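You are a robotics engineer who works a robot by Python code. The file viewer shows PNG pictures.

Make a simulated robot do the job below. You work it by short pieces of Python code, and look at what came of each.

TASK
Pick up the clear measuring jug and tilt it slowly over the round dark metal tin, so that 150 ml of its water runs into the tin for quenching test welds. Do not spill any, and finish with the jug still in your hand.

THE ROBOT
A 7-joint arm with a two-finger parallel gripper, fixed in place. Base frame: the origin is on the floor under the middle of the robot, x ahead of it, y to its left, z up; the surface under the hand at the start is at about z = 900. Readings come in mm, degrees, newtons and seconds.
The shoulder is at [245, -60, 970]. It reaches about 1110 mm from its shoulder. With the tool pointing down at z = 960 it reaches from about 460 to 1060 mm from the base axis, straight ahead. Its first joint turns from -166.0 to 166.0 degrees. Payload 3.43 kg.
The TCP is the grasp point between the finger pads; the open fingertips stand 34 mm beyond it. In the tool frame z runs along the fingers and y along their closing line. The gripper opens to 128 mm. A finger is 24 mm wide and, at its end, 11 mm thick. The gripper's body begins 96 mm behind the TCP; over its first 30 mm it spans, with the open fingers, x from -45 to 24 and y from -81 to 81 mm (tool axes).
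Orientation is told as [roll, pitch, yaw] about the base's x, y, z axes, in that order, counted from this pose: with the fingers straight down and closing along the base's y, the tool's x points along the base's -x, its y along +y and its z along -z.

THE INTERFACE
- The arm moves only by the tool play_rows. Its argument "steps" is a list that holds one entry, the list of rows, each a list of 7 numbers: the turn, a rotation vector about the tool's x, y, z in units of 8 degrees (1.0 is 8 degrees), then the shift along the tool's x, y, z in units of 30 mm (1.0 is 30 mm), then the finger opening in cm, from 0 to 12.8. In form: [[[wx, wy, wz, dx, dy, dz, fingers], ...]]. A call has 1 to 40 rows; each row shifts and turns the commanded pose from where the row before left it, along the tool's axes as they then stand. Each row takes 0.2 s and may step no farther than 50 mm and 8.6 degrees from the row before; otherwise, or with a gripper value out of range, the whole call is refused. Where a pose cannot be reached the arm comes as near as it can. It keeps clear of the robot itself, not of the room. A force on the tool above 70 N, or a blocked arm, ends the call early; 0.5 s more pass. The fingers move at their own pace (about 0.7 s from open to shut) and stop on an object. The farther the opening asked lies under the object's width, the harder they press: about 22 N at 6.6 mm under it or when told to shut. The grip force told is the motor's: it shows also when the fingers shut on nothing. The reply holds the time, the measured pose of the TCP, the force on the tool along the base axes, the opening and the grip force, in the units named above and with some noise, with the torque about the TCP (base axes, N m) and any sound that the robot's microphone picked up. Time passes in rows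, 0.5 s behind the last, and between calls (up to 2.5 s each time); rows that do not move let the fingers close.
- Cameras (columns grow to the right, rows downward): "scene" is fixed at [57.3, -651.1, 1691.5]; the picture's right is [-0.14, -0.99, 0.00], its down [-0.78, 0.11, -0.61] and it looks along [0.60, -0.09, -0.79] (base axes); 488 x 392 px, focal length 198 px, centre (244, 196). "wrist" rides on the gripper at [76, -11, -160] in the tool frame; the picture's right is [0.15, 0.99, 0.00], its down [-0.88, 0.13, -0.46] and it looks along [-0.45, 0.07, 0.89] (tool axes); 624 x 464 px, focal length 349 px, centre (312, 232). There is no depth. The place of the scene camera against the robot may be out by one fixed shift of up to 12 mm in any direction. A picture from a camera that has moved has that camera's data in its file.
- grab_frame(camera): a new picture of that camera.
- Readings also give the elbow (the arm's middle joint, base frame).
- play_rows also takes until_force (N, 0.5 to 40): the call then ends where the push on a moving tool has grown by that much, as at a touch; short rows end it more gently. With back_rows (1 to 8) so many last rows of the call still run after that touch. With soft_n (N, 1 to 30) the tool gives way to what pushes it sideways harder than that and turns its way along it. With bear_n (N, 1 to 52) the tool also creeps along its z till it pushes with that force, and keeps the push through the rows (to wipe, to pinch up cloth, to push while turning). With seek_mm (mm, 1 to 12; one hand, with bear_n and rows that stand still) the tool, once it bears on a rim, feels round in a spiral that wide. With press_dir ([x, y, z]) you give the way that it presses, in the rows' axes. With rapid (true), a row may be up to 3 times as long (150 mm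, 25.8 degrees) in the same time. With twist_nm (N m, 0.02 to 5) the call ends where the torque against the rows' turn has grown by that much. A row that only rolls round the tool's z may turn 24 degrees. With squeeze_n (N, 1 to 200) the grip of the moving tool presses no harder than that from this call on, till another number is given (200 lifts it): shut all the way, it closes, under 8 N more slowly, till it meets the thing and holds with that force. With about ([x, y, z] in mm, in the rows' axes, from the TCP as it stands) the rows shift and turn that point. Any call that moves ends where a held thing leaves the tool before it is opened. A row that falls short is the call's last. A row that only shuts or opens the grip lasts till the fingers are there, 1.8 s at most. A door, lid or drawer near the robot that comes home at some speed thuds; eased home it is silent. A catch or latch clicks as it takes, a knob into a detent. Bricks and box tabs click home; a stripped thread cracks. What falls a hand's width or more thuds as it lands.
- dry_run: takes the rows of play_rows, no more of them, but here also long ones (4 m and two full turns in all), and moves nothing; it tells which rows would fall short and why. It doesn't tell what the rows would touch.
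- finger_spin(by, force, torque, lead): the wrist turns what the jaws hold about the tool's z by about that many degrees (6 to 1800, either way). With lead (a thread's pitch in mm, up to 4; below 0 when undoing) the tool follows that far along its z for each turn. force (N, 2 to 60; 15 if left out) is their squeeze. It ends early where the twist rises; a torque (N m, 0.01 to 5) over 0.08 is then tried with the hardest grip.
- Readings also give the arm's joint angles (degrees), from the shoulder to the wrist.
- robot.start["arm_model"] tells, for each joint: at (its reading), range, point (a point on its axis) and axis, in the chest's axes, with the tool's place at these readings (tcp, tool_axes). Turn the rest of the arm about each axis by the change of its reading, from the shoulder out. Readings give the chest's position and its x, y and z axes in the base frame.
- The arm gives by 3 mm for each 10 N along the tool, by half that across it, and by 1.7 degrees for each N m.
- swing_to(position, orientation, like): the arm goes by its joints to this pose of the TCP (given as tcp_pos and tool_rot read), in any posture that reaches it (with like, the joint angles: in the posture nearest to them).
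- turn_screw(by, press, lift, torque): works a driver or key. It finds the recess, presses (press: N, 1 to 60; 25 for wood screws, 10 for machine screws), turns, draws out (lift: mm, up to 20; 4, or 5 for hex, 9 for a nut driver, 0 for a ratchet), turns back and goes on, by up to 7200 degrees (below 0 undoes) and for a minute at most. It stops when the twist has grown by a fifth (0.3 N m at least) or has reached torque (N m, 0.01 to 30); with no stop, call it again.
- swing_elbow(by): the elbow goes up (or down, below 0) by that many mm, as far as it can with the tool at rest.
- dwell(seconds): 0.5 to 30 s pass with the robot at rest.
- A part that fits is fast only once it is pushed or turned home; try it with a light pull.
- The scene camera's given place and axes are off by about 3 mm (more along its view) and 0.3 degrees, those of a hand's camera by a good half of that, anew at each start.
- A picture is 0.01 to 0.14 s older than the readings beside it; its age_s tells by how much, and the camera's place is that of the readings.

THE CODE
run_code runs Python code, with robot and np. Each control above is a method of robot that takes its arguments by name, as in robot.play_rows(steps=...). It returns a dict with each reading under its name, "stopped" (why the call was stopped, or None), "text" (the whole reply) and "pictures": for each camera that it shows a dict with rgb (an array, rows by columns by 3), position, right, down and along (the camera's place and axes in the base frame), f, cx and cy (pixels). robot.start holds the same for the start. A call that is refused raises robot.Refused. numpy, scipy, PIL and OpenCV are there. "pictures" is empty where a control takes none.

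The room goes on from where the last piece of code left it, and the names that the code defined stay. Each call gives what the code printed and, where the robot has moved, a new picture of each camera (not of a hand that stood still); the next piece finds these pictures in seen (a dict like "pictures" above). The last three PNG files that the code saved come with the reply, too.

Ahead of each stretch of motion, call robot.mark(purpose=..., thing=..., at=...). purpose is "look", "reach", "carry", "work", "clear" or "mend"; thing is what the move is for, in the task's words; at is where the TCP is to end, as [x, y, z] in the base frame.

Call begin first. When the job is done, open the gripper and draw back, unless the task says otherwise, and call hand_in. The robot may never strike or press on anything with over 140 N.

Request:
begin()

```text
The code runs in /workdir/runs/start0.
time: 0.0
tcp_pos: [457.4, -369.8, 1275.8]
tool_rot: [0.0, 0.0, 0.1]
ft_force: [0.9, 0.1, -0.1]
moment: [0.0, -0.04, -0.04]
grip_width: 127.9
grip_force: 0.0
joint angles: [44.0, -8.8, -13.1, 89.4, -8.6, 98.9, -48.6]
elbow: [213.8, -46.5, 1429.2]
chest position: [257.7, -0.4, 965.6]
chest axes: [[0.9999, 0.0003, -0.0137], [-0.0003, 1.0, 0.0], [0.0137, 0.0, 0.9999]]
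at 0 s; pictures: scene, wrist
```

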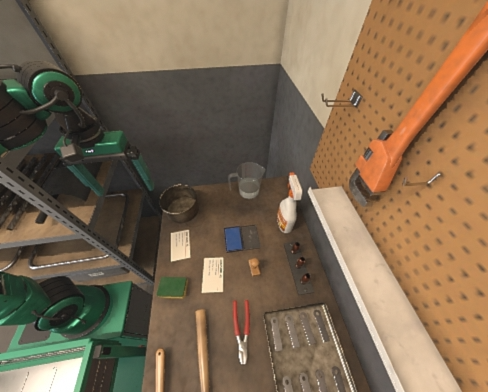

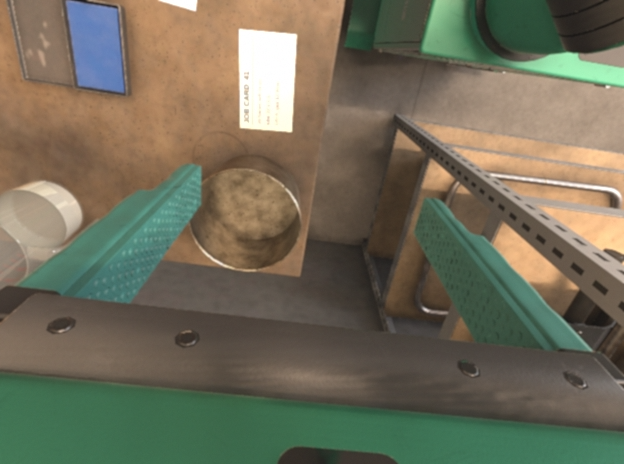

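```python
from PIL import Image
import cv2
s=robot.start
print({k:v for k,v in s.items() if k!='pictures'})
for c,p in s['pictures'].items():
    print(c,{k:v for k,v in p.items() if k!='rgb'})
def crop(p,box,sc,name):
    im=Image.fromarray(np.asarray(p['rgb']).astype(np.uint8)).crop(box)
    im=im.resize((int(im.width*sc),int(im.height*sc)),Image.BICUBIC); im.save(name)
crop(s['pictures']['scene'],(140,140,330,300),6,'a.png')
crop(s['pictures']['wrist'],(0,100,320,320),4,'b.png')
crop(s['pictures']['scene'],(0,0,488,392),2.5,'c.png')
```

```text
{'stopped': None, 'text': 'time: 0.0\ntcp_pos: [457.4, -369.8, 1275.8]\ntool_rot: [0.0, 0.0, 0.1]\nft_force: [0.9, 0.1, -0.1]\nmoment: [0.0, -0.04, -0.04]\ngrip_width: 127.9\ngrip_force: 0.0\njoint angles: [44.0, -8.8, -13.1, 89.4, -8.6, 98.9, -48.6]\nelbow: [213.8, -46.5, 1429.2]\nchest position: [257.7, -0.4, 965.6]\nchest axes: [[0.9999, 0.0003, -0.0137], [-0.0003, 1.0, 0.0], [0.0137, 0.0, 0.9999]]', 'time': 0.0, 'tcp_pos': [457.4, -369.8, 1275.8], 'tool_rot': [0.0, 0.0, 0.1], 'ft_force': [0.9, 0.1, -0.1], 'moment': [0.0, -0.04, -0.04], 'grip_width': 127.9, 'grip_force': 0.0, 'joint angles': [44.0, -8.8, -13.1, 89.4, -8.6, 98.9, -48.6], 'elbow': [213.8, -46.5, 1429.2], 'chest position': [257.7, -0.4, 965.6], 'chest axes': [[0.9999, 0.0003, -0.0137], [-0.0003, 1.0, 0.0], [0.0137, 0.0, 0.9999]], 'arm_model': {'at': [44.0, -8.85, -13.14, 89.38, -8.58, 98.93, -48.56], 'range': [[-164.0, 164.0], [-84.0, 118.0], [-147.0, 147.0], [2.0, 147.0], [-84.0, 84.0], [-115.0, 115.0], [-172.0, 172.0]], 'point': [[-11.2, -60.0, -146.5], [-13.3, -60.0, 3.5], [-30.2, -45.4, 138.4], [-47.8, -45.7, 459.6], [115.6, -305.1, 553.7], [171.6, -368.9, 568.6], [173.5, -368.9, 498.7]], 'axis': [[0.0137, 0.0, -0.9999], [0.6946, 0.7193, 0.0095], [-0.1241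, 0.1068, 0.9865], [0.8375, 0.5444, 0.0464], [0.1299, -0.1159, -0.9847], [0.749, 0.6623, 0.0208], [0.0274, 0.0004, -0.9996]], 'slides': [False, False, False, False, False, False, False], 'tcp': [178.5, -368.8, 317.7], 'tool_axes': [[-0.9996, -0.0007, -0.0274], [-0.0007, 1.0, 0.0004], [0.0274, 0.0004, -0.9996]]}}
scene {'position': array([  57.3, -651.1, 1691.5]), 'right': array([-0.1442, -0.9896,  0.    ]), 'down': array([-0.7848,  0.1143, -0.6091]), 'along': array([ 0.6027, -0.0878, -0.7931]), 'f': 198.2, 'cx': 244.0, 'cy': 196.0, 'age_s': 0.04}
wrist {'position': array([ 382.4, -379.7, 1433. ]), 'right': array([-1.479e-01,  9.890e-01,  4.000e-04]), 'down': array([0.8809, 0.1315, 0.4545]), 'along': array([ 0.4495,  0.0675, -0.8907]), 'f': 349.4, 'cx': 312.0, 'cy': 232.0, 'age_s': 0.026}
at 0 s; pictures: a.png, b.png, c.png
```

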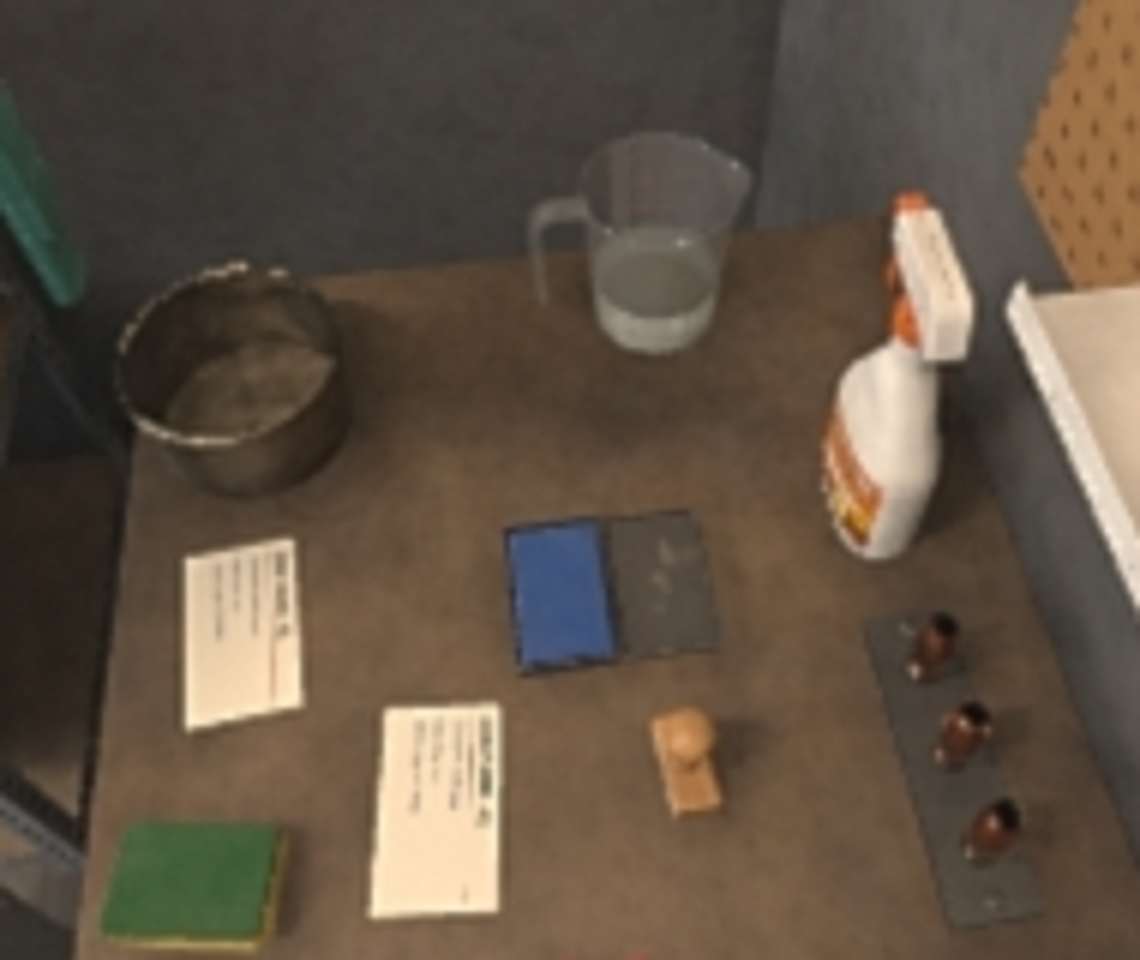

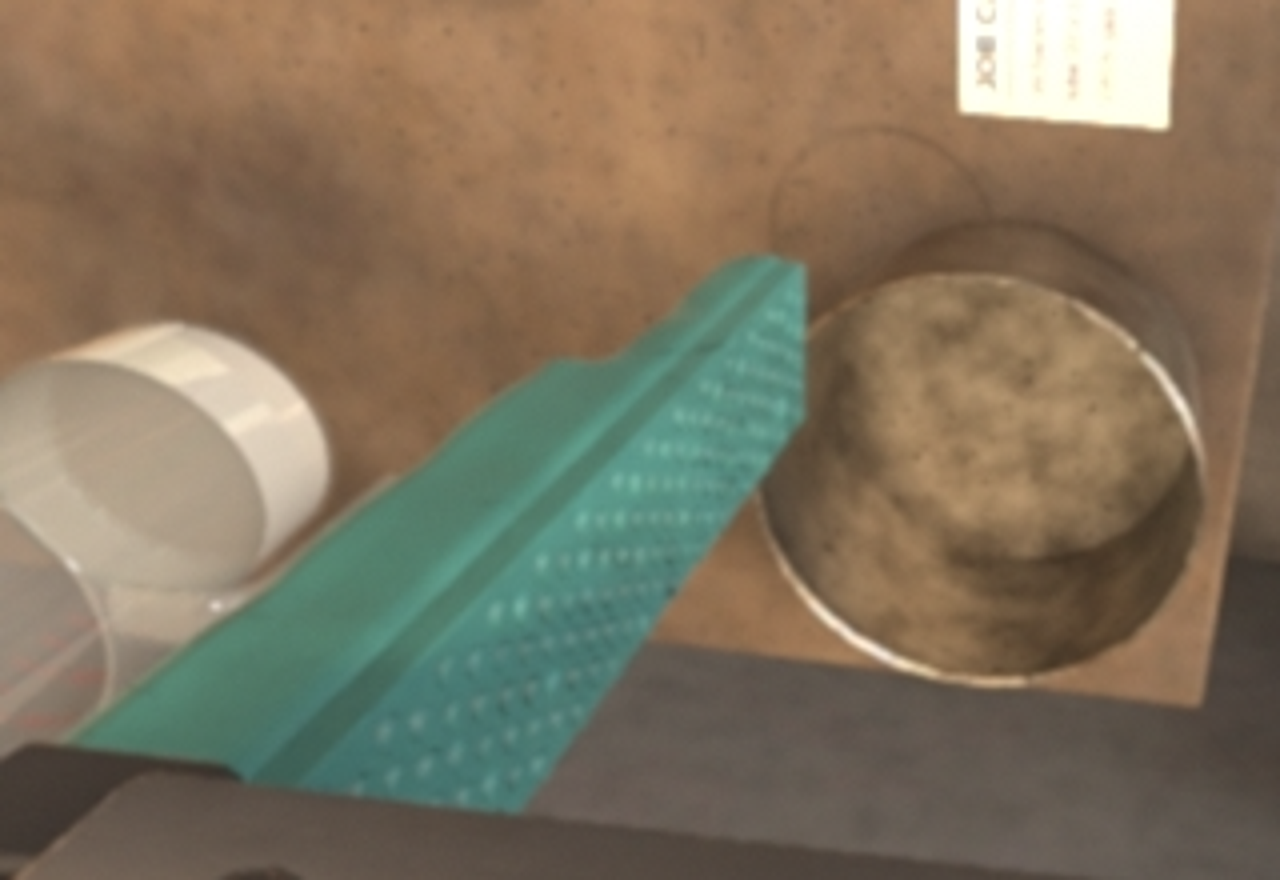

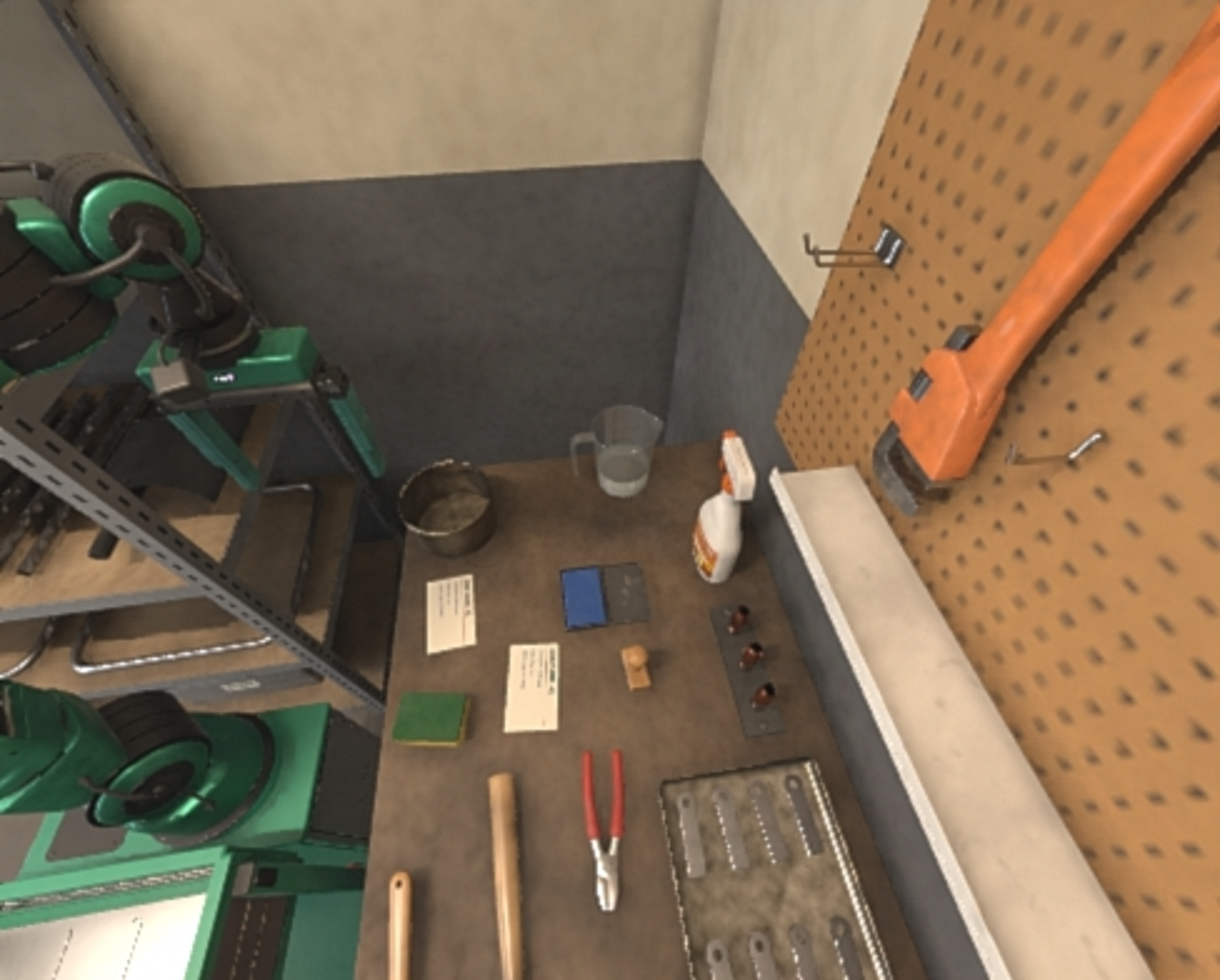

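```python
from scipy.spatial.transform import Rotation as Rot
from scipy.optimize import least_squares
from PIL import ImageDraw
np.set_printoptions(precision=2,suppress=True,linewidth=160)
r=robot.grab_frame(camera='scene')
print(r.keys(), r['pictures'].keys())
def avg(cam,n=8):
    L=[robot.grab_frame(camera=cam)['pictures'][cam] for i in range(n)]
    p=dict(L[-1]); p['rgb']=np.mean([np.asarray(q['rgb'],float) for q in L],0)
    for k in ['position','right','down','along']:
        p[k]=np.mean([q[k] for q in L],0)
    return p
S0=avg('scene'); W0=avg('wrist')
print(robot.grab_frame(camera='scene')['text'])
def ray(p,u,v):
    d=p['along']+p['right']*(u-p['cx'])/p['f']+p['down']*(v-p['cy'])/p['f']
    return np.array(p['position'],float),d/np.linalg.norm(d)
def onz(p,u,v,z):
    o,d=ray(p,u,v); return o+d*(z-o[2])/d[2]
def proj(p,X):
    X=np.asarray(X,float)-p['position']
    z=X@p['along']
    return np.stack([p['cx']+p['f']*(X@p['right'])/z,p['cy']+p['f']*(X@p['down'])/z],-1)
def tri(*obs):
    A=np.zeros((3,3));b=np.zeros(3);R=[]
    for p,u,v in obs:
        o,d=ray(p,u,v);M=np.eye(3)-np.outer(d,d);A+=M;b+=M@o;R.append((M,o))
    X=np.linalg.solve(A,b)
    return X,[round(float(np.linalg.norm(M@(X-o))),1) for M,o in R]
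# card corners
print(tri((S0,140+294/6,140+538/6),(W0,959/4,100+113/4)))
print(tri((S0,140+184/6,140+556/6),(W0,1170/4,100+129/4)))
print(tri((S0,140+186/6,140+731/6),(W0,297,34)))
print(tri((S0,140+304/6,140+707/6),(W0,239,29.5)))
crop(S0,(215,150,285,210),16,'a.png')
crop(W0,(0,160,130,310),8,'b.png')
crop(S0,(150,170,210,230),16,'c.png')
```

```text
dict_keys(['stopped', 'text', 'taken', 'pictures']) dict_keys(['scene'])
taken
(array([ 495.17, -470.75,  915.76]), [3.3, 3.3])
(array([ 487.97, -394.77,  923.1 ]), [3.5, 3.5])
(array([ 364.27, -403.78,  914.56]), [2.3, 2.3])
(array([ 370.53, -479.14,  910.45]), [2.6, 2.6])
at 0 s; pictures: a.png, b.png, c.png
```

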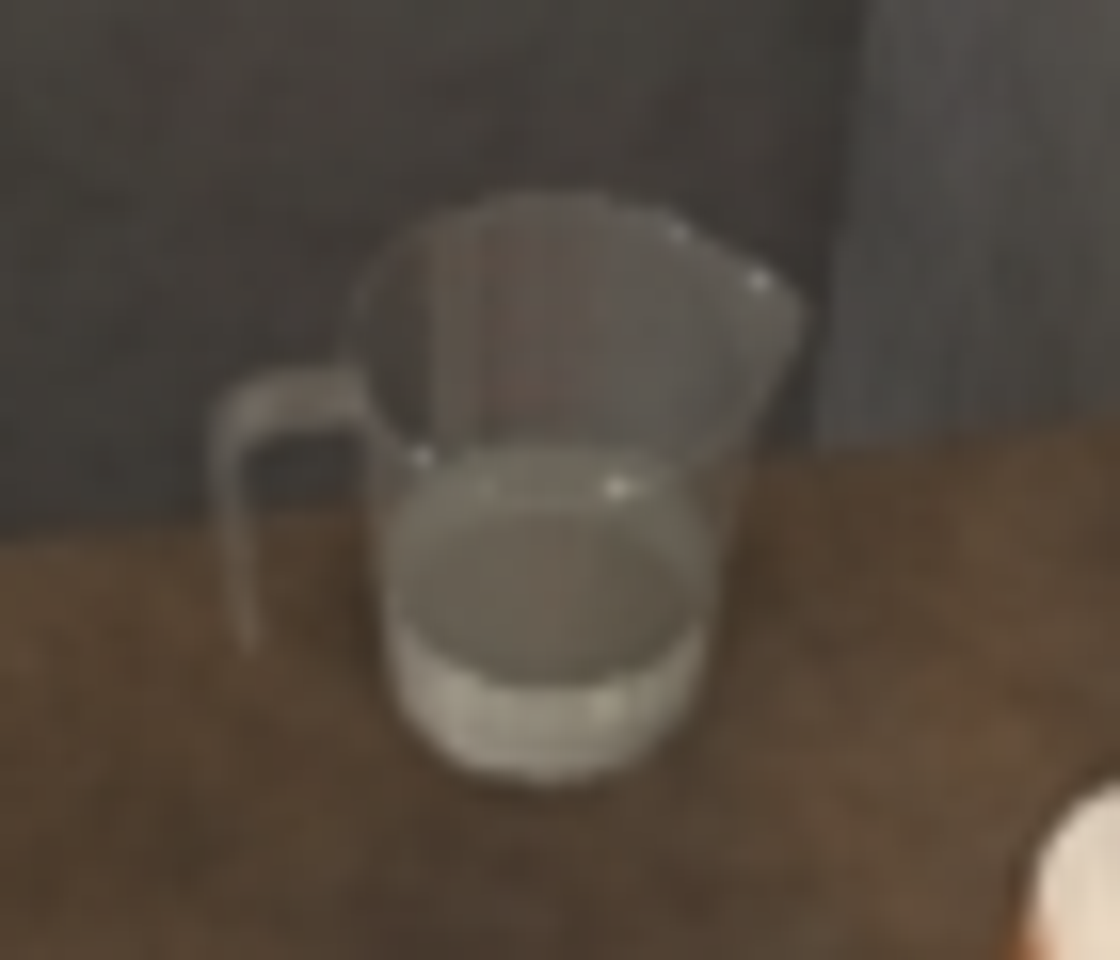

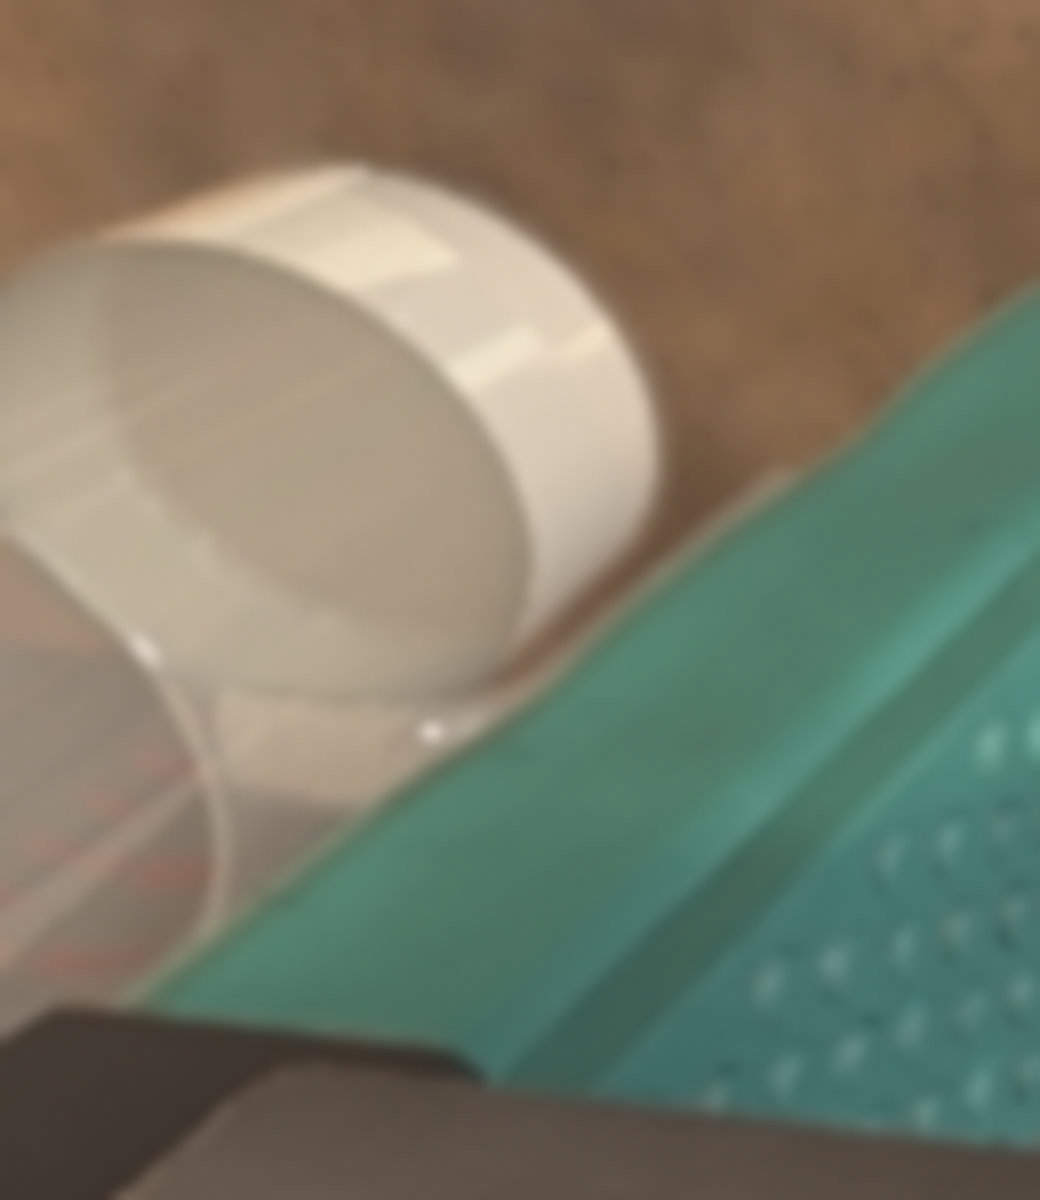

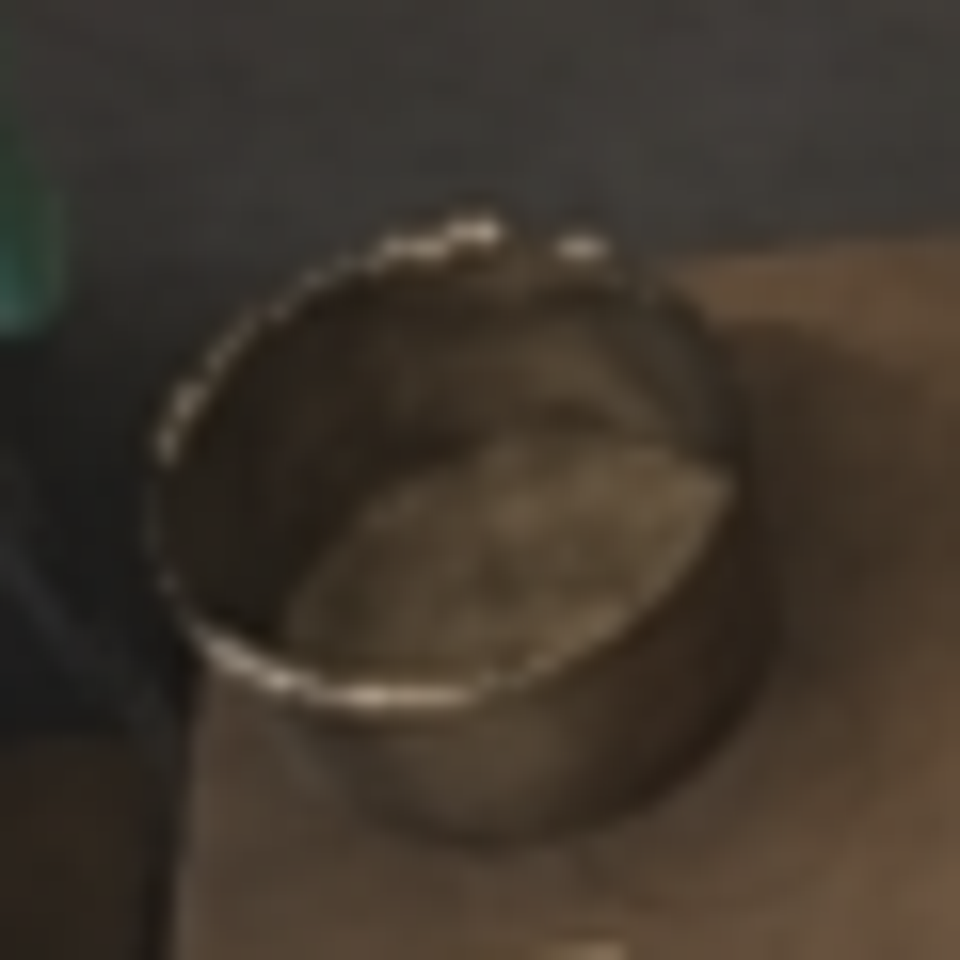

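```python
crop(S0,(40,120,170,210),9,'a.png')
crop(W0,(180,140,320,290),8,'b.png')
def P(box,sc,pts): return [(box[0]+x/sc,box[1]+y/sc) for x,y in pts]
def fitc(p,pts,z):
    Q=np.array([onz(p,u,v,z)[:2] for u,v in pts])
    f=lambda a:np.linalg.norm(Q-a[:2],axis=1)-a[2]
    s=least_squares(f,[*Q.mean(0),50]); return s.x,np.abs(s.fun).max()
tinrimS=P((150,170),16,[(480,230),(400,250),(275,310),(185,400),(155,510),(170,590),(225,655),(285,682),(380,695),(500,683),(620,620),(700,540),(735,470),(720,360),(650,285),(580,245)])
tinrimW=P((0,100),4,[(960,273),(1080,303),(1150,365),(1195,440),(1203,500),(1170,590),(1100,655),(1000,682),(900,665),(820,612),(770,530),(830,315)])
for z in [960,970,980,990,1000]:
    print(z,fitc(S0,tinrimS,z),fitc(W0,tinrimW,z))
jbS=P((215,150),16,[(400,700),(440,750),(490,775),(545,783),(610,772),(660,742),(695,695)])
jbW=P((0,160),8,[(360,168),(450,192),(550,255),(620,335),(658,430),(650,510),(280,175)])
print(fitc(S0,jbS,900),fitc(W0,jbW,900))
jwS=P((215,150),16,[(390,570),(405,630),(460,672),(540,688),(620,677),(690,630),(715,570),(690,500),(630,460),(550,447),(470,462),(410,510)])
jwW=P((0,160),8,[(0,295),(60,255),(150,240),(260,260),(370,315),(460,395),(520,500),(532,580),(505,660),(430,700),(330,703)])
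for z in [930,940,950,960]:
    print('w',z,fitc(S0,jwS,z),fitc(W0,jwW,z))
jrS=P((215,150),16,[(355,350),(375,280),(440,220),(545,195),(620,205),(680,235),(420,455),(490,490),(615,487),(700,440),(375,410)])
jrW=P((0,160),8,[(0,520),(80,580),(148,652),(200,745),(225,850),(205,935)])
for z in [1020,1030,1040,1050,1060,1070]:
    print('r',z,fitc(S0,jrS,z),fitc(W0,jrW,z))
for a,b in [((140+294/6,140+538/6),(959/4,100+113/4)),((140+184/6,140+556/6),(1170/4,100+129/4)),((140+186/6,140+731/6),(297,34)),((140+304/6,140+707/6),(239,29.5)),((140+503/6,140+527/6),(130,96)),((140+690/6,140+512/6),(22,80))]:
    print(onz(S0,*a,900),onz(W0,*b,900))
print('corner',onz(W0,301,276.5,900))
```

```text
960 (array([ 643.27, -428.6 ,   82.72]), np.float64(3.001988224008457)) (array([ 621.23, -446.08,   83.9 ]), np.float64(1.7515038764532989))
970 (array([ 635.26, -431.65,   81.59]), np.float64(2.9609494238958405)) (array([ 616.18, -444.68,   82.12]), np.float64(1.714474196610908))
980 (array([ 627.25, -434.69,   80.46]), np.float64(2.919910624178897)) (array([ 611.13, -443.27,   80.35]), np.float64(1.6774445169611596))
990 (array([ 619.24, -437.73,   79.33]), np.float64(2.8788718243103233)) (array([ 606.09, -441.87,   78.57]), np.float64(1.6404148346607883))
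1000 (array([ 611.23, -440.77,   78.2 ]), np.float64(2.8378330237792397)) (array([ 601.04, -440.47,   76.8 ]), np.float64(1.6033851552886063))
(array([ 685.67, -768.8 ,   49.32]), np.float64(0.48458814665031724)) (array([ 673.19, -772.25,   48.87]), np.float64(0.3365072578246))
w 930 (array([ 699.73, -772.51,   51.16]), np.float64(2.0103257770336995)) (array([ 682.28, -785.07,   51.92]), np.float64(2.407726372967609))
w 940 (array([ 691.29, -770.91,   50.48]), np.float64(1.983926226889949)) (array([ 676.31, -777.01,   50.89]), np.float64(2.3598590502859054))
w 950 (array([ 682.85, -769.32,   49.81]), np.float64(1.9575266768742736)) (array([ 670.35, -768.95,   49.85]), np.float64(2.3119917255983964))
w 960 (array([ 674.42, -767.72,   49.14]), np.float64(1.9311271266774241)) (array([ 664.39, -760.89,   48.82]), np.float64(2.2641244010557457))
r 1020 (array([ 710.08, -772.92,   60.18]), np.float64(2.574013079046672)) (array([ 689.76, -793.01,   61.83]), np.float64(0.3301984260667723))
r 1030 (array([ 700.36, -771.11,   59.28]), np.float64(2.535680791493249)) (array([ 682.32, -783.  ,   60.33]), np.float64(0.322203306505493))
r 1040 (array([ 690.63, -769.29,   58.38]), np.float64(2.4973485047298993)) (array([ 674.88, -772.99,   58.84]), np.float64(0.31420818703239917))
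r 1050 (array([ 680.91, -767.48,   57.49]), np.float64(2.459016217857126)) (array([ 667.44, -762.98,   57.34]), np.float64(0.3062130674677874))
r 1060 (array([ 671.19, -765.66,   56.59]), np.float64(2.420683930135155)) (array([ 659.99, -752.98,   55.84]), np.float64(0.29821794865774365))
r 1070 (array([ 661.47, -763.85,   55.7 ]), np.float64(2.3823516429515834)) (array([ 652.55, -742.97,   54.35]), np.float64(0.2902228287589921))
[ 507.01 -469.04  900.  ] [ 495.94 -471.18  900.  ]
[ 503.71 -389.39  900.  ] [ 490.13 -392.88  900.  ]
[ 371.49 -400.91  900.  ] [ 362.28 -402.67  900.  ]
[ 376.65 -478.69  900.  ] [ 368.48 -479.14  900.  ]
[ 493.79 -623.34  900.  ] [ 474.07 -628.7   900.  ]
[ 486.14 -763.84  900.  ] [ 474.94 -776.52  900.  ]
corner [ 744.86 -345.71  900.  ]
at 0 s; pictures: a.png, b.png
```

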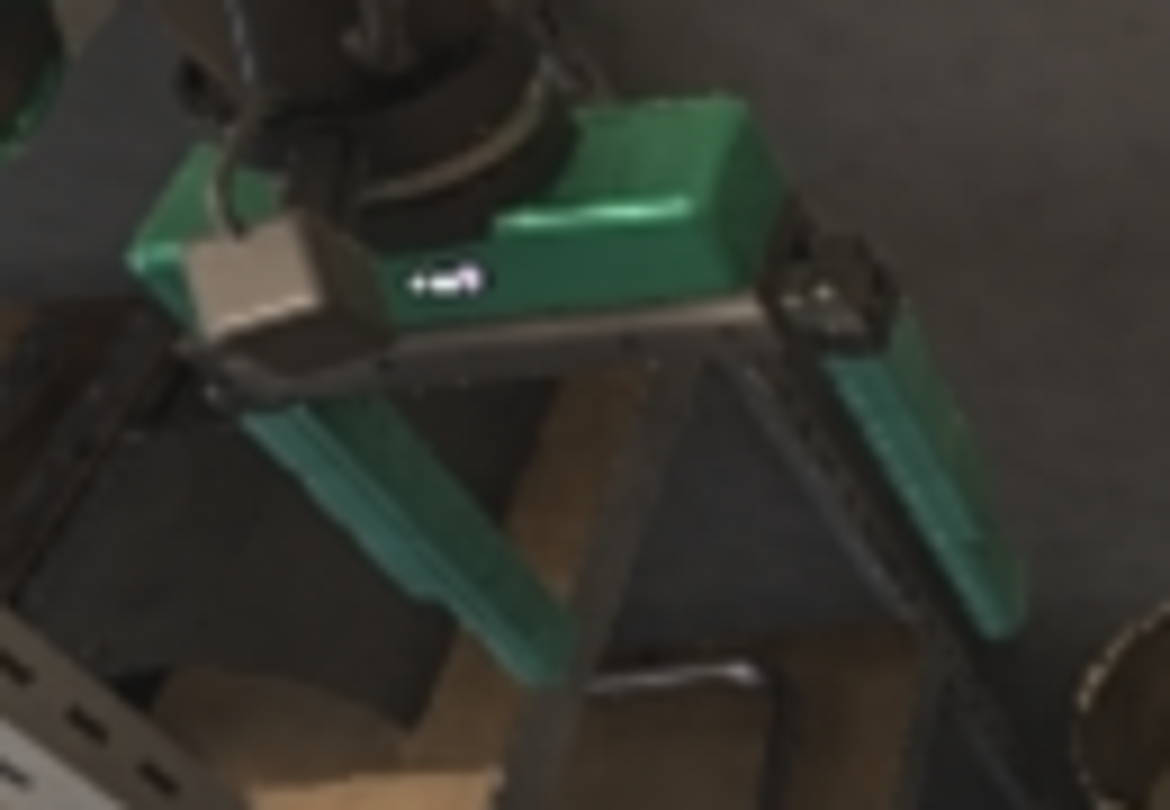

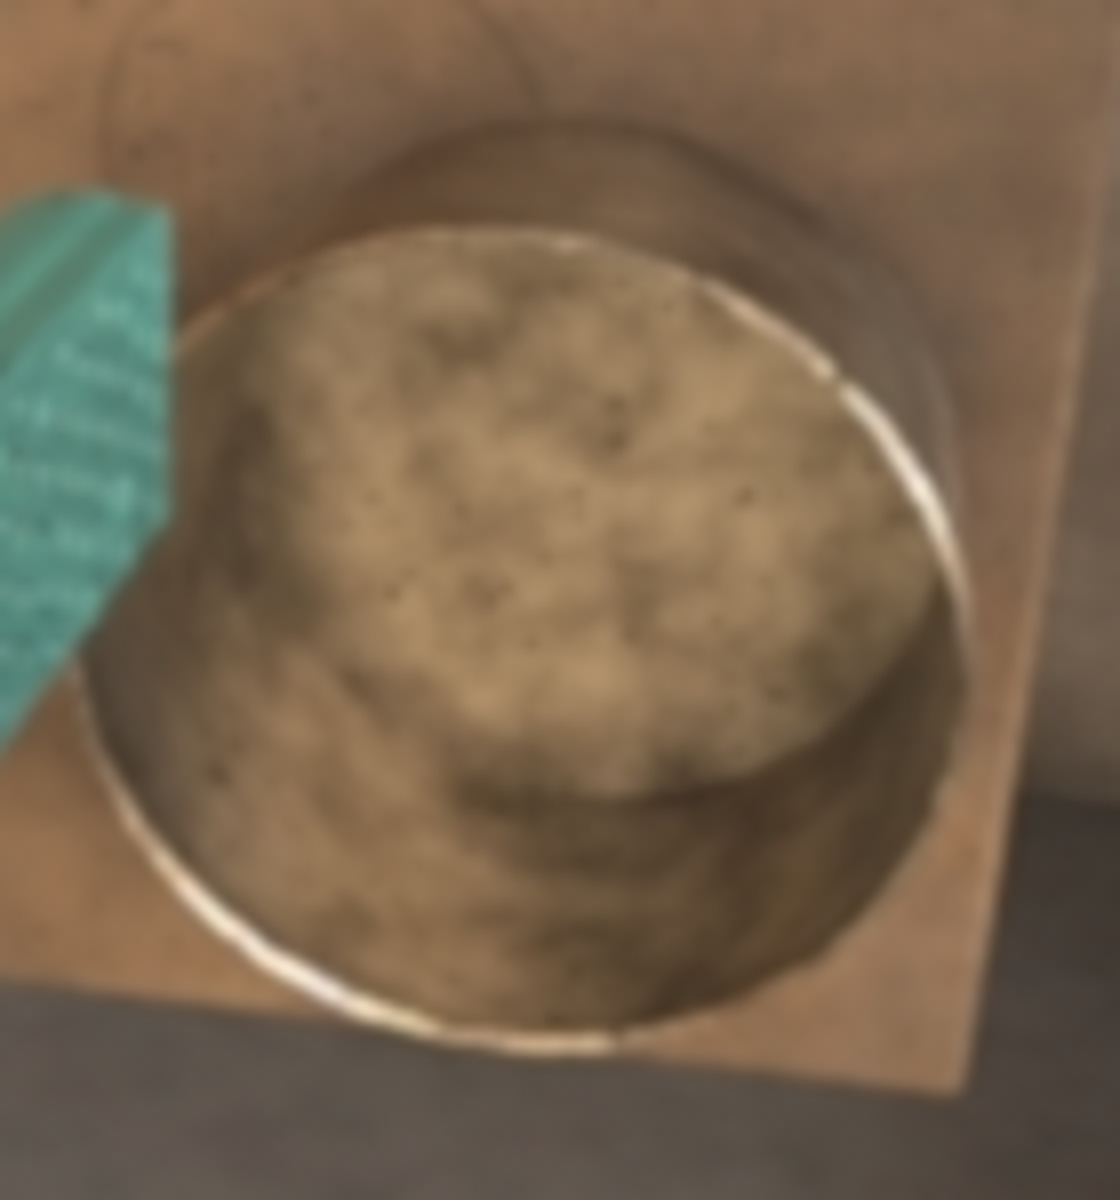

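```python
S0raw=dict(S0)
SH=np.array([-11.5,-3.3,0])
S0=dict(S0raw); S0['position']=S0raw['position']+SH
print('post1 floor',onz(W0,397,117,0),'post2 floor',onz(W0,365,243,0))
print('wall floor',onz(W0,310,239,0),onz(W0,360,245,0))
# post 1 in scene
for uv in [(0,172),(80,228),(152,280)]:
    o,d=ray(S0,*uv); print('scene post az',np.degrees(np.arctan2(d[1],d[0])))
for uv in [(450,155),(520,205),(620,275),(620,262),(620,305)]:
    o,d=ray(W0,*uv); print('wrist post az',np.degrees(np.arctan2(d[1],d[0])))
def az_int(a,b):
    o1,d1=ray(*a);o2,d2=ray(*b)
    t=np.linalg.solve(np.array([d1[:2],-d2[:2]]).T,(o2-o1)[:2]); return o1+d1*t[0],o2+d2*t[1]
print(az_int((S0,0,172),(W0,620,285)))
print('spout',onz(S0,215+803/16,150+310/16,1041))
for z in [1020,1030,1040]:
    print('handle top',onz(S0,215+350/16,150+392/16,z),onz(S0,215+260/16,150+402/16,z),onz(S0,215+215/16,150+440/16,z-15))
print('handle tip',tri((S0,215+248/16,150+655/16),(W0,780/8,160+468/8)))
print('spray base',onz(S0,140+875/6,140+525/6,900), 'top',[onz(S0,140+945/6,140+330/6,z) for z in (1100,1130,1160)],[onz(S0,140+910/6,140+200/6,z) for z in (1100,1130,1160)])
print('table right edge',onz(S0,140+975/6,140+400/6,900),onz(S0,140+1135/6,140+860/6,900),'far',onz(S0,140+880/6,140+220/6,900),onz(S0,140+400/6,140+268/6,900))
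print('stamp',onz(S0,140+688/6,140+770/6,900))
for uv in [(702/2.5,160/2.5),(668/2.5,430/2.5)]:
    o,d=ray(S0,*uv); print('corner az',np.degrees(np.arctan2(d[1],d[0])), o+d*(1110-o[0])/d[0])
for z in [1050,1100,1150,1200,1250]:
    print('ledge',onz(S0,772/2.5,472/2.5,z),onz(S0,857/2.5,466/2.5,z),onz(S0,995/2.5,975/2.5,z))
am=robot.start['arm_model']
CP=np.array(robot.start['chest position']);CA=np.array(robot.start['chest axes']).T
def fk(q,all=False):
    T=np.eye(4);pts=[]
    for i in range(7):
        p=np.array(am['point'][i]);a=np.array(am['axis'][i]);a=a/np.linalg.norm(a)
        pts.append(CP+CA@(T[:3,:3]@p+T[:3,3]))
        R=Rot.from_rotvec(a*np.radians(q[i]-am['at'][i])).as_matrix()
        M=np.eye(4);M[:3,:3]=R;M[:3,3]=p-R@p
        T=T@M
    pos=CP+CA@(T[:3,:3]@np.array(am['tcp'])+T[:3,3]); R=CA@T[:3,:3]@np.array(am['tool_axes']).T
    return (pos,R,np.array(pts)) if all else (pos,R)
print(fk(am['at'],True))
```

```text
post1 floor [552.65 -14.88   0.  ] post2 floor [1126.1   -17.24    0.  ]
wall floor [1143.11 -274.9     0.  ] [1140.05  -38.14    0.  ]
scene post az 51.90957917671489
scene post az 51.54058321571177
scene post az 51.25451376975757
wrist post az 65.3471240553956
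wrist post az 65.57792886713392
wrist post az 65.89398963541755
wrist post az 67.44825132646007
wrist post az 62.50502703084792
(array([ 565.95,    9.2 , 1264.  ]), array([ 565.95,    9.2 , 1099.99]))
spout [ 679.32 -845.49 1041.  ]
handle top [ 685.89 -714.09 1020.  ] [ 685.69 -687.73 1020.  ] [ 686.64 -673.76 1005.  ]
handle top [ 676.35 -713.2  1030.  ] [ 676.16 -687.23 1030.  ] [ 677.3  -673.48 1015.  ]
handle top [ 666.82 -712.31 1040.  ] [ 666.63 -686.73 1040.  ] [ 667.97 -673.2  1025.  ]
handle tip (array([ 658.73, -676.9 ,  937.66]), [0.3, 0.3])
spray base [ 443.85 -902.11  900.  ] top [array([ 470.87, -920.57, 1100.  ]), array([ 449.31, -907.07, 1130.  ]), array([ 427.75, -893.57, 1160.  ])] [array([ 583.61, -931.47, 1100.  ]), array([ 556.33, -917.41, 1130.  ]), array([ 529.05, -903.36, 1160.  ])]
table right edge [  542.14 -1012.58   900.  ] [ 191.15 -999.39  900.  ] far [ 745.09 -990.97  900.  ] [ 750.11 -558.3   900.  ]
stamp [ 286.3  -731.84  900.  ]
corner az -17.560532004073277 [1110.   -991.18 1316.19]
corner az -17.714437075420676 [1110.   -994.33  567.14]
ledge [  531.78 -1000.12  1050.  ] [  523.68 -1147.24  1050.  ] [ -82.34 -998.32 1050.  ]
ledge [ 493.9  -973.17 1100.  ] [  486.43 -1108.82  1100.  ] [ -72.35 -971.52 1100.  ]
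ledge [ 456.02 -946.23 1150.  ] [  449.18 -1070.41  1150.  ] [ -62.36 -944.71 1150.  ]
ledge [ 418.14 -919.28 1200.  ] [  411.94 -1032.    1200.  ] [ -52.38 -917.91 1200.  ]
ledge [ 380.27 -892.33 1250.  ] [ 374.69 -993.58 1250.  ] [ -42.39 -891.1  1250.  ]
(array([ 440.65, -369.15, 1280.82]), array([[-1.  , -0.  ,  0.01],
       [-0.  ,  1.  ,  0.  ],
       [-0.01,  0.  , -1.  ]]), array([[ 244.51,  -60.4 ,  819.27],
       [ 244.47,  -60.4 ,  969.28],
       [ 229.41,  -45.81, 1104.4 ],
       [ 216.22,  -46.11, 1425.81],
       [ 380.97, -305.47, 1517.66],
       [ 437.18, -369.25, 1531.79],
       [ 438.13, -369.25, 1461.87]]))
at 0 s; pictures: none, as the robot has not moved
```

```python
R0=np.diag([-1.,1,-1])
def Rof(rpy): return Rot.from_euler('xyz',rpy,degrees=True).as_matrix()@R0
def rpyof(R): return Rot.from_matrix(R@R0.T).as_euler('xyz',degrees=True)
def circ(c,r,z,n=72):
    t=np.linspace(0,2*np.pi,n+1); return np.stack([c[0]+r*np.cos(t),c[1]+r*np.sin(t),np.full(n+1,z)],1)
def overlay(p,box,sc,lines,name,gain=1.0):
    im=Image.fromarray(np.clip(np.asarray(p['rgb'])*gain,0,255).astype(np.uint8)).crop(box)
    im=im.resize((int(im.width*sc),int(im.height*sc)),Image.BICUBIC); d=ImageDraw.Draw(im)
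    cols=['red','yellow','cyan','magenta','lime','orange','white']
    for i,L in enumerate(lines):
        uv=(proj(p,np.atleast_2d(L))-np.array(box[:2]))*sc
        if len(uv)==1: d.ellipse([*(uv[0]-3),*(uv[0]+3)],outline=cols[i%7])
        else: d.line([tuple(x) for x in uv],fill=cols[i%7],width=1)
    im.save(name)
T0=np.array(robot.start['tcp_pos']);Rs=Rof(robot.start['tool_rot'])
def fingers(T,R,w):
    return [np.array([T+R@np.array(v) for v in [(-12,s*w/2,-96),(-12,s*w/2,34),(12,s*w/2,34),(12,s*w/2,-96)]]) for s in (-1,1)]
L=fingers(T0,Rs,128)+[circ((606,-442),78.5,990),circ((606,-442),78,900),circ((673,-772),49,900),circ((673,-772),50.3,946),circ((674,-772),58.6,1041)]
overlay(S0,(40,120,290,240),5,L,'a.png',1.4)
overlay(W0,(0,100,624,400),2.2,L,'b.png')
```

```text
at 0 s; pictures: a.png, b.png
```

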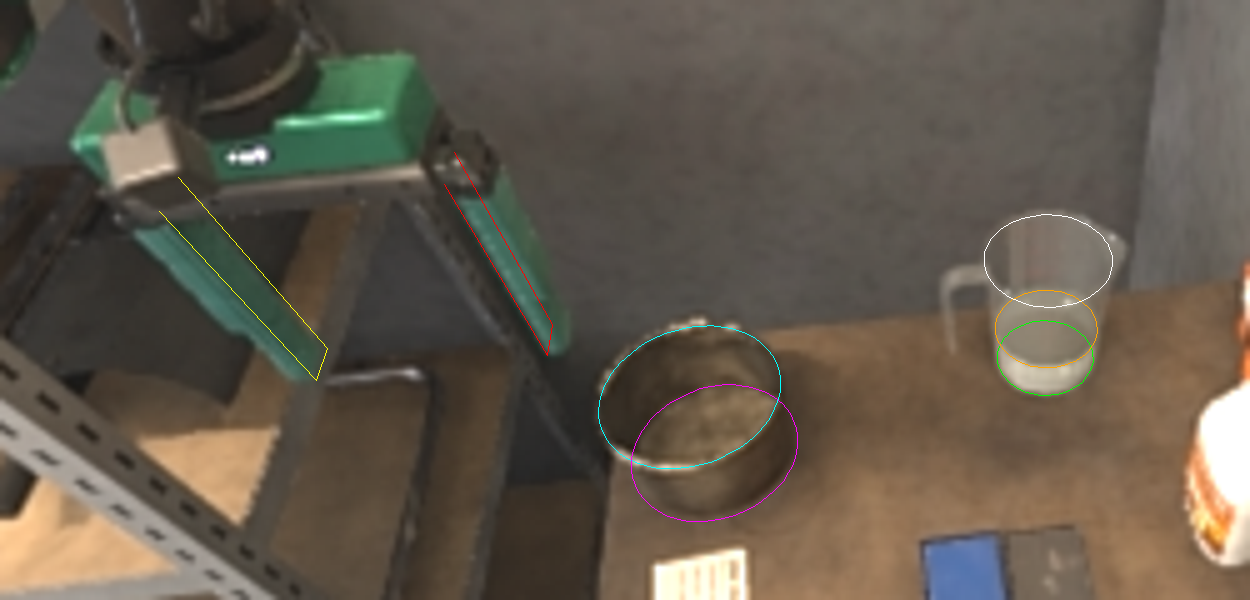

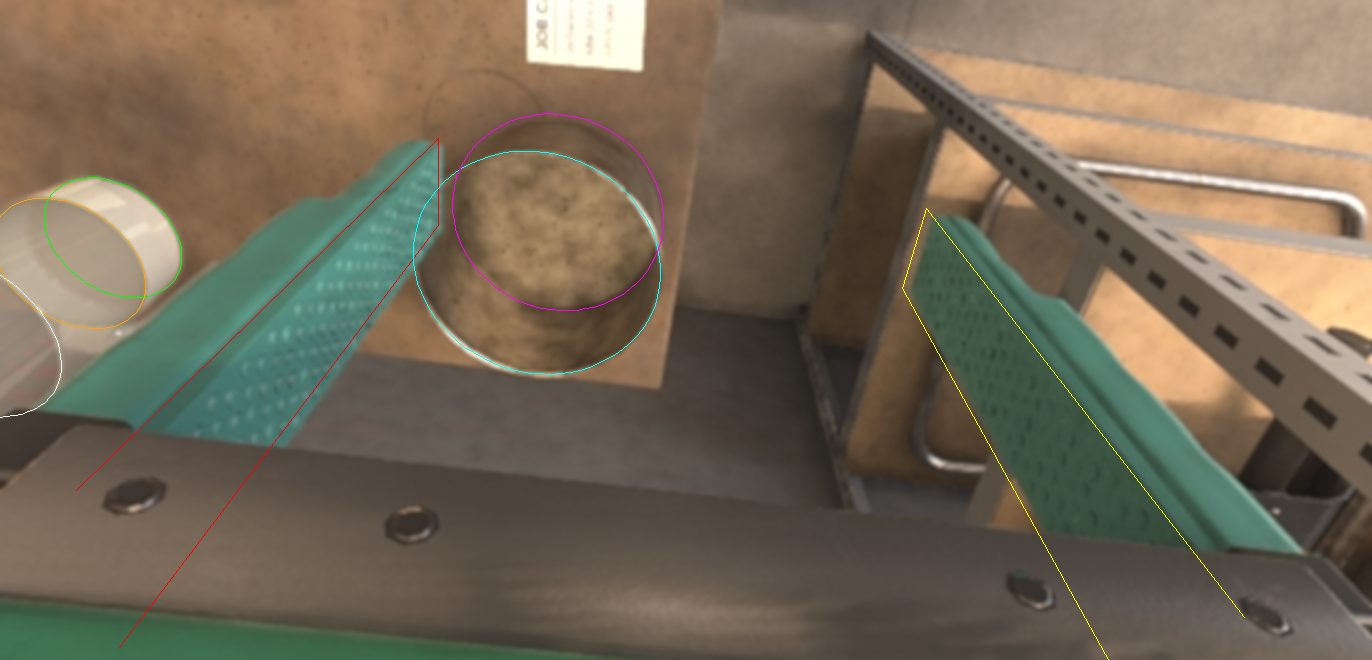

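```python
def Rgrasp(psi,alpha,camup):
    a=np.radians(alpha);p=np.radians(psi)
    z=np.array([np.cos(p)*np.cos(a),np.sin(p)*np.cos(a),-np.sin(a)])
    up=np.array([np.cos(p)*np.sin(a),np.sin(p)*np.sin(a),np.cos(a)])
    x=up if camup else -up
    return np.stack([x,np.cross(z,x),z],1)
rng=np.array(am['range'])
p0,Rm0=fk(am['at'])
dT=Rm0.T@(T0-p0); dR=Rm0.T@Rs
def fk2(q,all=False):
    p,R,pts=fk(q,True); o=(p+R@dT,R@dR)
    return (*o,pts) if all else o
def ik(T,R,q0,w=0.02):
    def f(q):
        p,Rq=fk2(q)
        return np.r_[p-T,200*Rot.from_matrix(Rq@R.T).as_rotvec(),w*(q-q0)]
    s=least_squares(f,np.clip(q0,rng[:,0]+.1,rng[:,1]-.1),bounds=(rng[:,0],rng[:,1]))
    return s.x,np.linalg.norm(s.fun[:6])
def interp(Ta,Ra,Tb,Rb,ss):
    rv=Rot.from_matrix(Rb@Ra.T).as_rotvec()
    return [(Ta+(Tb-Ta)*s,Rot.from_rotvec(rv*s).as_matrix()@Ra) for s in ss]
def rows_of(Ta,Ra,poses,w):
    rows=[];T,R=Ta,Ra
    ws=np.broadcast_to(w,len(poses))
    for (T2,R2),wi in zip(poses,ws):
        rows.append([*(np.degrees(Rot.from_matrix(R.T@R2).as_rotvec())/8),*(R.T@(T2-T)/30),float(wi)]);T,R=T2,R2
    return [[float(x) for x in r] for r in rows]
q0=np.array(am['at'])
for camup in (False,True):
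  for psi,alpha in [(0,20),(-10,20),(0,10)]:
    h=65
    Rg=Rgrasp(psi,alpha,camup);Tg=np.array([674,-772,900+h])
    lip=np.array([674,-845,1041.])
    seq=[(Tg-Rg[:,2]*120,Rg),(Tg,Rg),(Tg+[0,0,130],Rg),(Tg+[-68,330,130],Rg)]
    for th,lp in [(40,[606,-410,1090]),(58,[606,-410,1035]),(75,[606,-410,1025])]:
        Q=Rot.from_rotvec([np.radians(th),0,0]).as_matrix()
        seq.append((np.array(lp)+Q@(Tg-lip),Q@Rg))
    q=q0;Ta,Ra=T0,Rs;allp=[]
    print(camup,psi,alpha)
    for T,R in seq:
        ps=interp(Ta,Ra,T,R,np.linspace(0,1,6)[1:]);allp+=ps
        for Ti,Ri in ps: q,e=ik(Ti,Ri,q)
        Ta,Ra=T,R
        pts=fk(q,True)[2]
        print('  ',q.round(0),round(e,1),'elbow',pts[3].round(0),'wrist',pts[5].round(0))
    try: print(robot.dry_run(steps=[rows_of(T0,Rs,allp,12.8)])['text'])
    except robot.Refused as ex: print('ref',ex)
```

```text
False 0 20
   [ -61.  -68. -108.   78.  -11.   46.  -73.] 0.0 elbow [  69. -453. 1125.] wrist [ 314. -771. 1075.]
   [ -72.  -71. -111.   74.   -8.   38.  -75.] 0.0 elbow [ 145. -487. 1101.] wrist [ 427. -771. 1034.]
   [ -72.  -64. -105.   68.   -6.   46.  -67.] 0.0 elbow [ 157. -468. 1158.] wrist [ 427. -771. 1164.]
   [-37. -50. -83. 130. -10.  13. -58.] 0.0 elbow [  -6. -299. 1269.] wrist [ 359. -441. 1164.]
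   [-35. -53. -78. 144. -15.   9. -20.] 0.0 elbow [ -25. -301. 1250.] wrist [ 359. -349. 1132.]
   [-40. -59. -85. 144. -17.  10. -10.] 0.0 elbow [ -28. -341. 1207.] wrist [ 359. -365. 1093.]
   [-41. -62. -86. 142. -19.  13.   5.] 0.0 elbow [ -33. -355. 1184.] wrist [ 359. -384. 1094.]
every row is in reach
False -10 20
   [ -56.  -63. -109.   91.  -11.   28.  -69.] 0.0 elbow [  46. -424. 1164.] wrist [ 319. -709. 1075.]
   [ -69.  -68. -112.   84.   -8.   23.  -71.] 0.0 elbow [ 129. -474. 1129.] wrist [ 430. -728. 1034.]
   [ -69.  -60. -106.   78.   -5.   31.  -62.] 0.0 elbow [ 138. -448. 1189.] wrist [ 430. -728. 1164.]
   [-33. -43. -81. 135. -10.   1. -52.] 0.0 elbow [   8. -262. 1305.] wrist [ 362. -398. 1164.]
   [-28. -44. -71. 145. -14.   6. -10.] 0.0 elbow [  -5. -238. 1309.] wrist [ 362. -316. 1159.]
   [-35. -49. -80. 144. -16.   9.  -0.] 0.0 elbow [  -9. -285. 1277.] wrist [ 362. -342. 1130.]
   [-37. -52. -82. 140. -19.  15.  15.] 0.0 elbow [ -17. -307. 1253.] wrist [ 362. -373. 1136.]
every row is in reach
False 0 10
   [ -59.  -76. -107.   79.  -17.   43.  -76.] 0.0 elbow [  48. -462. 1067.] wrist [ 300. -771. 1010.]
   [ -70.  -78. -108.   75.  -14.   36.  -76.] 0.0 elbow [ 130. -496. 1052.] wrist [ 418. -771.  990.]
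   [ -70.  -70. -102.   71.  -11.   40.  -68.] 0.0 elbow [ 137. -480. 1116.] wrist [ 418. -771. 1120.]
   [-39. -57. -87. 133. -14.   6. -65.] 0.0 elbow [ -27. -333. 1217.] wrist [ 350. -441. 1120.]
   [-40. -68. -72. 147.  -1.  -1. -23.] 11.5 elbow [ -49. -361. 1151.] wrist [ 354. -337. 1106.]
   [-43. -74. -76. 147.  -0.   0. -11.] 14.3 elbow [ -49. -384. 1106.] wrist [ 355. -349. 1078.]
   [-42. -76. -74. 147.  -0.  -1.   7.] 4.1 elbow [ -53. -386. 1093.] wrist [ 352. -347. 1085.]
would fall short: row 5, 25, 26, 27, 28, 29, 30, 31 (row 5: the arm would meet the robot's body; short by 7.0 mm and 1.0 degrees; another posture of the arm reaches the last pose)
True 0 20
   [  84.   84.   91.    2.  -84.  115. -172.] 39.4 elbow [ 336. -506. 1016.] wrist [ 339. -826. 1133.]
   [  80.   84.   29.    2.  -84.   53. -172.] 31.2 elbow [ 342. -507.  985.] wrist [ 456. -811. 1089.]
   [  81.   75.   36.    2.  -84.   58. -169.] 8.9 elbow [ 343. -500. 1052.] wrist [ 443. -786. 1206.]
   [  28.   17.  -60.  100.  -84.   25. -172.] 125.6 elbow [ 361. -163. 1400.] wrist [ 447. -482. 1318.]
   [  20.    8.  -64.  129.  -84.   19. -172.] 57.4 elbow [ 307. -122. 1418.] wrist [ 400. -384. 1220.]
   [  75.   14.   -7.  132.  -84.   18. -172.] 35.7 elbow [ 279. -208. 1401.] wrist [ 387. -411. 1150.]
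   [  96.   22.   16.  135.  -84.   15. -171.] 0.0 elbow [ 233. -271. 1375.] wrist [ 372. -421. 1103.]
would fall short: row 4, 5, 6, 7, 8, 9, 10, 11, 12, 13, 14, 15, 16, 17, 18, 19, 20, 21, 22, 23, 24, 25, 26, 27, 28, 29, 30, 31, 32, 33, 34, 35 (row 4: joint 5, 7 at its end (1 is at the shoulder); short by 38.0 mm and 13.0 degrees; no clear posture reaches the last pose from here; it does with the tool turned by [4.0, -12.0, -8.0] degrees about the base axes)
True -10 20
   [  84.   84.   82.    2.  -84.  106. -172.] 71.1 elbow [ 331. -508. 1014.] wrist [ 345. -824. 1139.]
   [  81.   82.   13.    2.  -84.   38. -169.] 50.6 elbow [ 328. -510.  995.] wrist [ 455. -811. 1090.]
   [  81.   72.   11.    2.  -84.   37. -160.] 31.5 elbow [ 326. -498. 1074.] wrist [ 452. -779. 1221.]
   [ -12.   32. -112.  115.  -84.    8. -172.] 111.4 elbow [ 473.  -52. 1366.] wrist [ 455. -386. 1299.]
   [ -20.   14. -108.  134.  -84.   15. -172.] 36.9 elbow [ 348.  -65. 1415.] wrist [ 396. -344. 1225.]
   [  41.   11.  -46.  136.  -84.   15. -172.] 14.3 elbow [ 313. -158. 1411.] wrist [ 383. -380. 1162.]
   [  80.   15.   -3.  134.  -84.   16. -161.] 0.0 elbow [ 270. -214. 1400.] wrist [ 376. -410. 1142.]
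would fall short: row 4, 5, 6, 7, 8, 9, 10, 11, 12, 13, 14, 15, 16, 17, 18, 19, 20, 21, 22, 23, 24, 25, 26, 27, 28, 29, 30, 31, 32 (row 4: joint 5, 7 at its end (1 is at the shoulder); short by 23.0 mm and 9.0 degrees; another posture of the arm reaches the last pose)
True 0 10
   [  84.   88.  100.    2.  -84.  115. -172.] 55.1 elbow [ 330. -509.  990.] wrist [ 319. -838. 1079.]
   [  81.   85.   22.    2.  -84.   37. -172.] 43.7 elbow [ 329. -510.  968.] wrist [ 446. -818. 1053.]
   [  81.   78.   39.    2.  -84.   51. -172.] 18.6 elbow [ 338. -505. 1028.] wrist [ 431. -800. 1169.]
   [  13.   18.  -79.  107.  -84.   15. -172.] 144.6 elbow [ 380. -133. 1400.] wrist [ 433. -455. 1302.]
   [ -13.   10. -100.  136.  -84.   10. -172.] 72.4 elbow [ 321.  -84. 1420.] wrist [ 387. -345. 1211.]
   [  59.   10.  -26.  139.  -84.   10. -172.] 49.9 elbow [ 290. -171. 1411.] wrist [ 375. -373. 1149.]
   [ 112.  112.  147.  142.   58.    5. -172.] 0.0 elbow [ 105. -474.  833.] wrist [ 357. -380. 1092.]
would fall short: row 4, 5, 6, 7, 8, 9, 10, 11, 12, 13, 14, 15, 16, 17, 18, 19, 20, 21, 22, 23, 24, 25, 26, 27, 28, 29, 30, 31, 32, 33, 34, 35 (row 4: joint 5, 7 at its end (1 is at the shoulder); short by 56.0 mm and 20.0 degrees; no clear posture reaches the last pose from here; it does with the tool turned by [3.0, -14.0, 4.0] degrees about the base axes)
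at 0 s; pictures: scene, wrist
```

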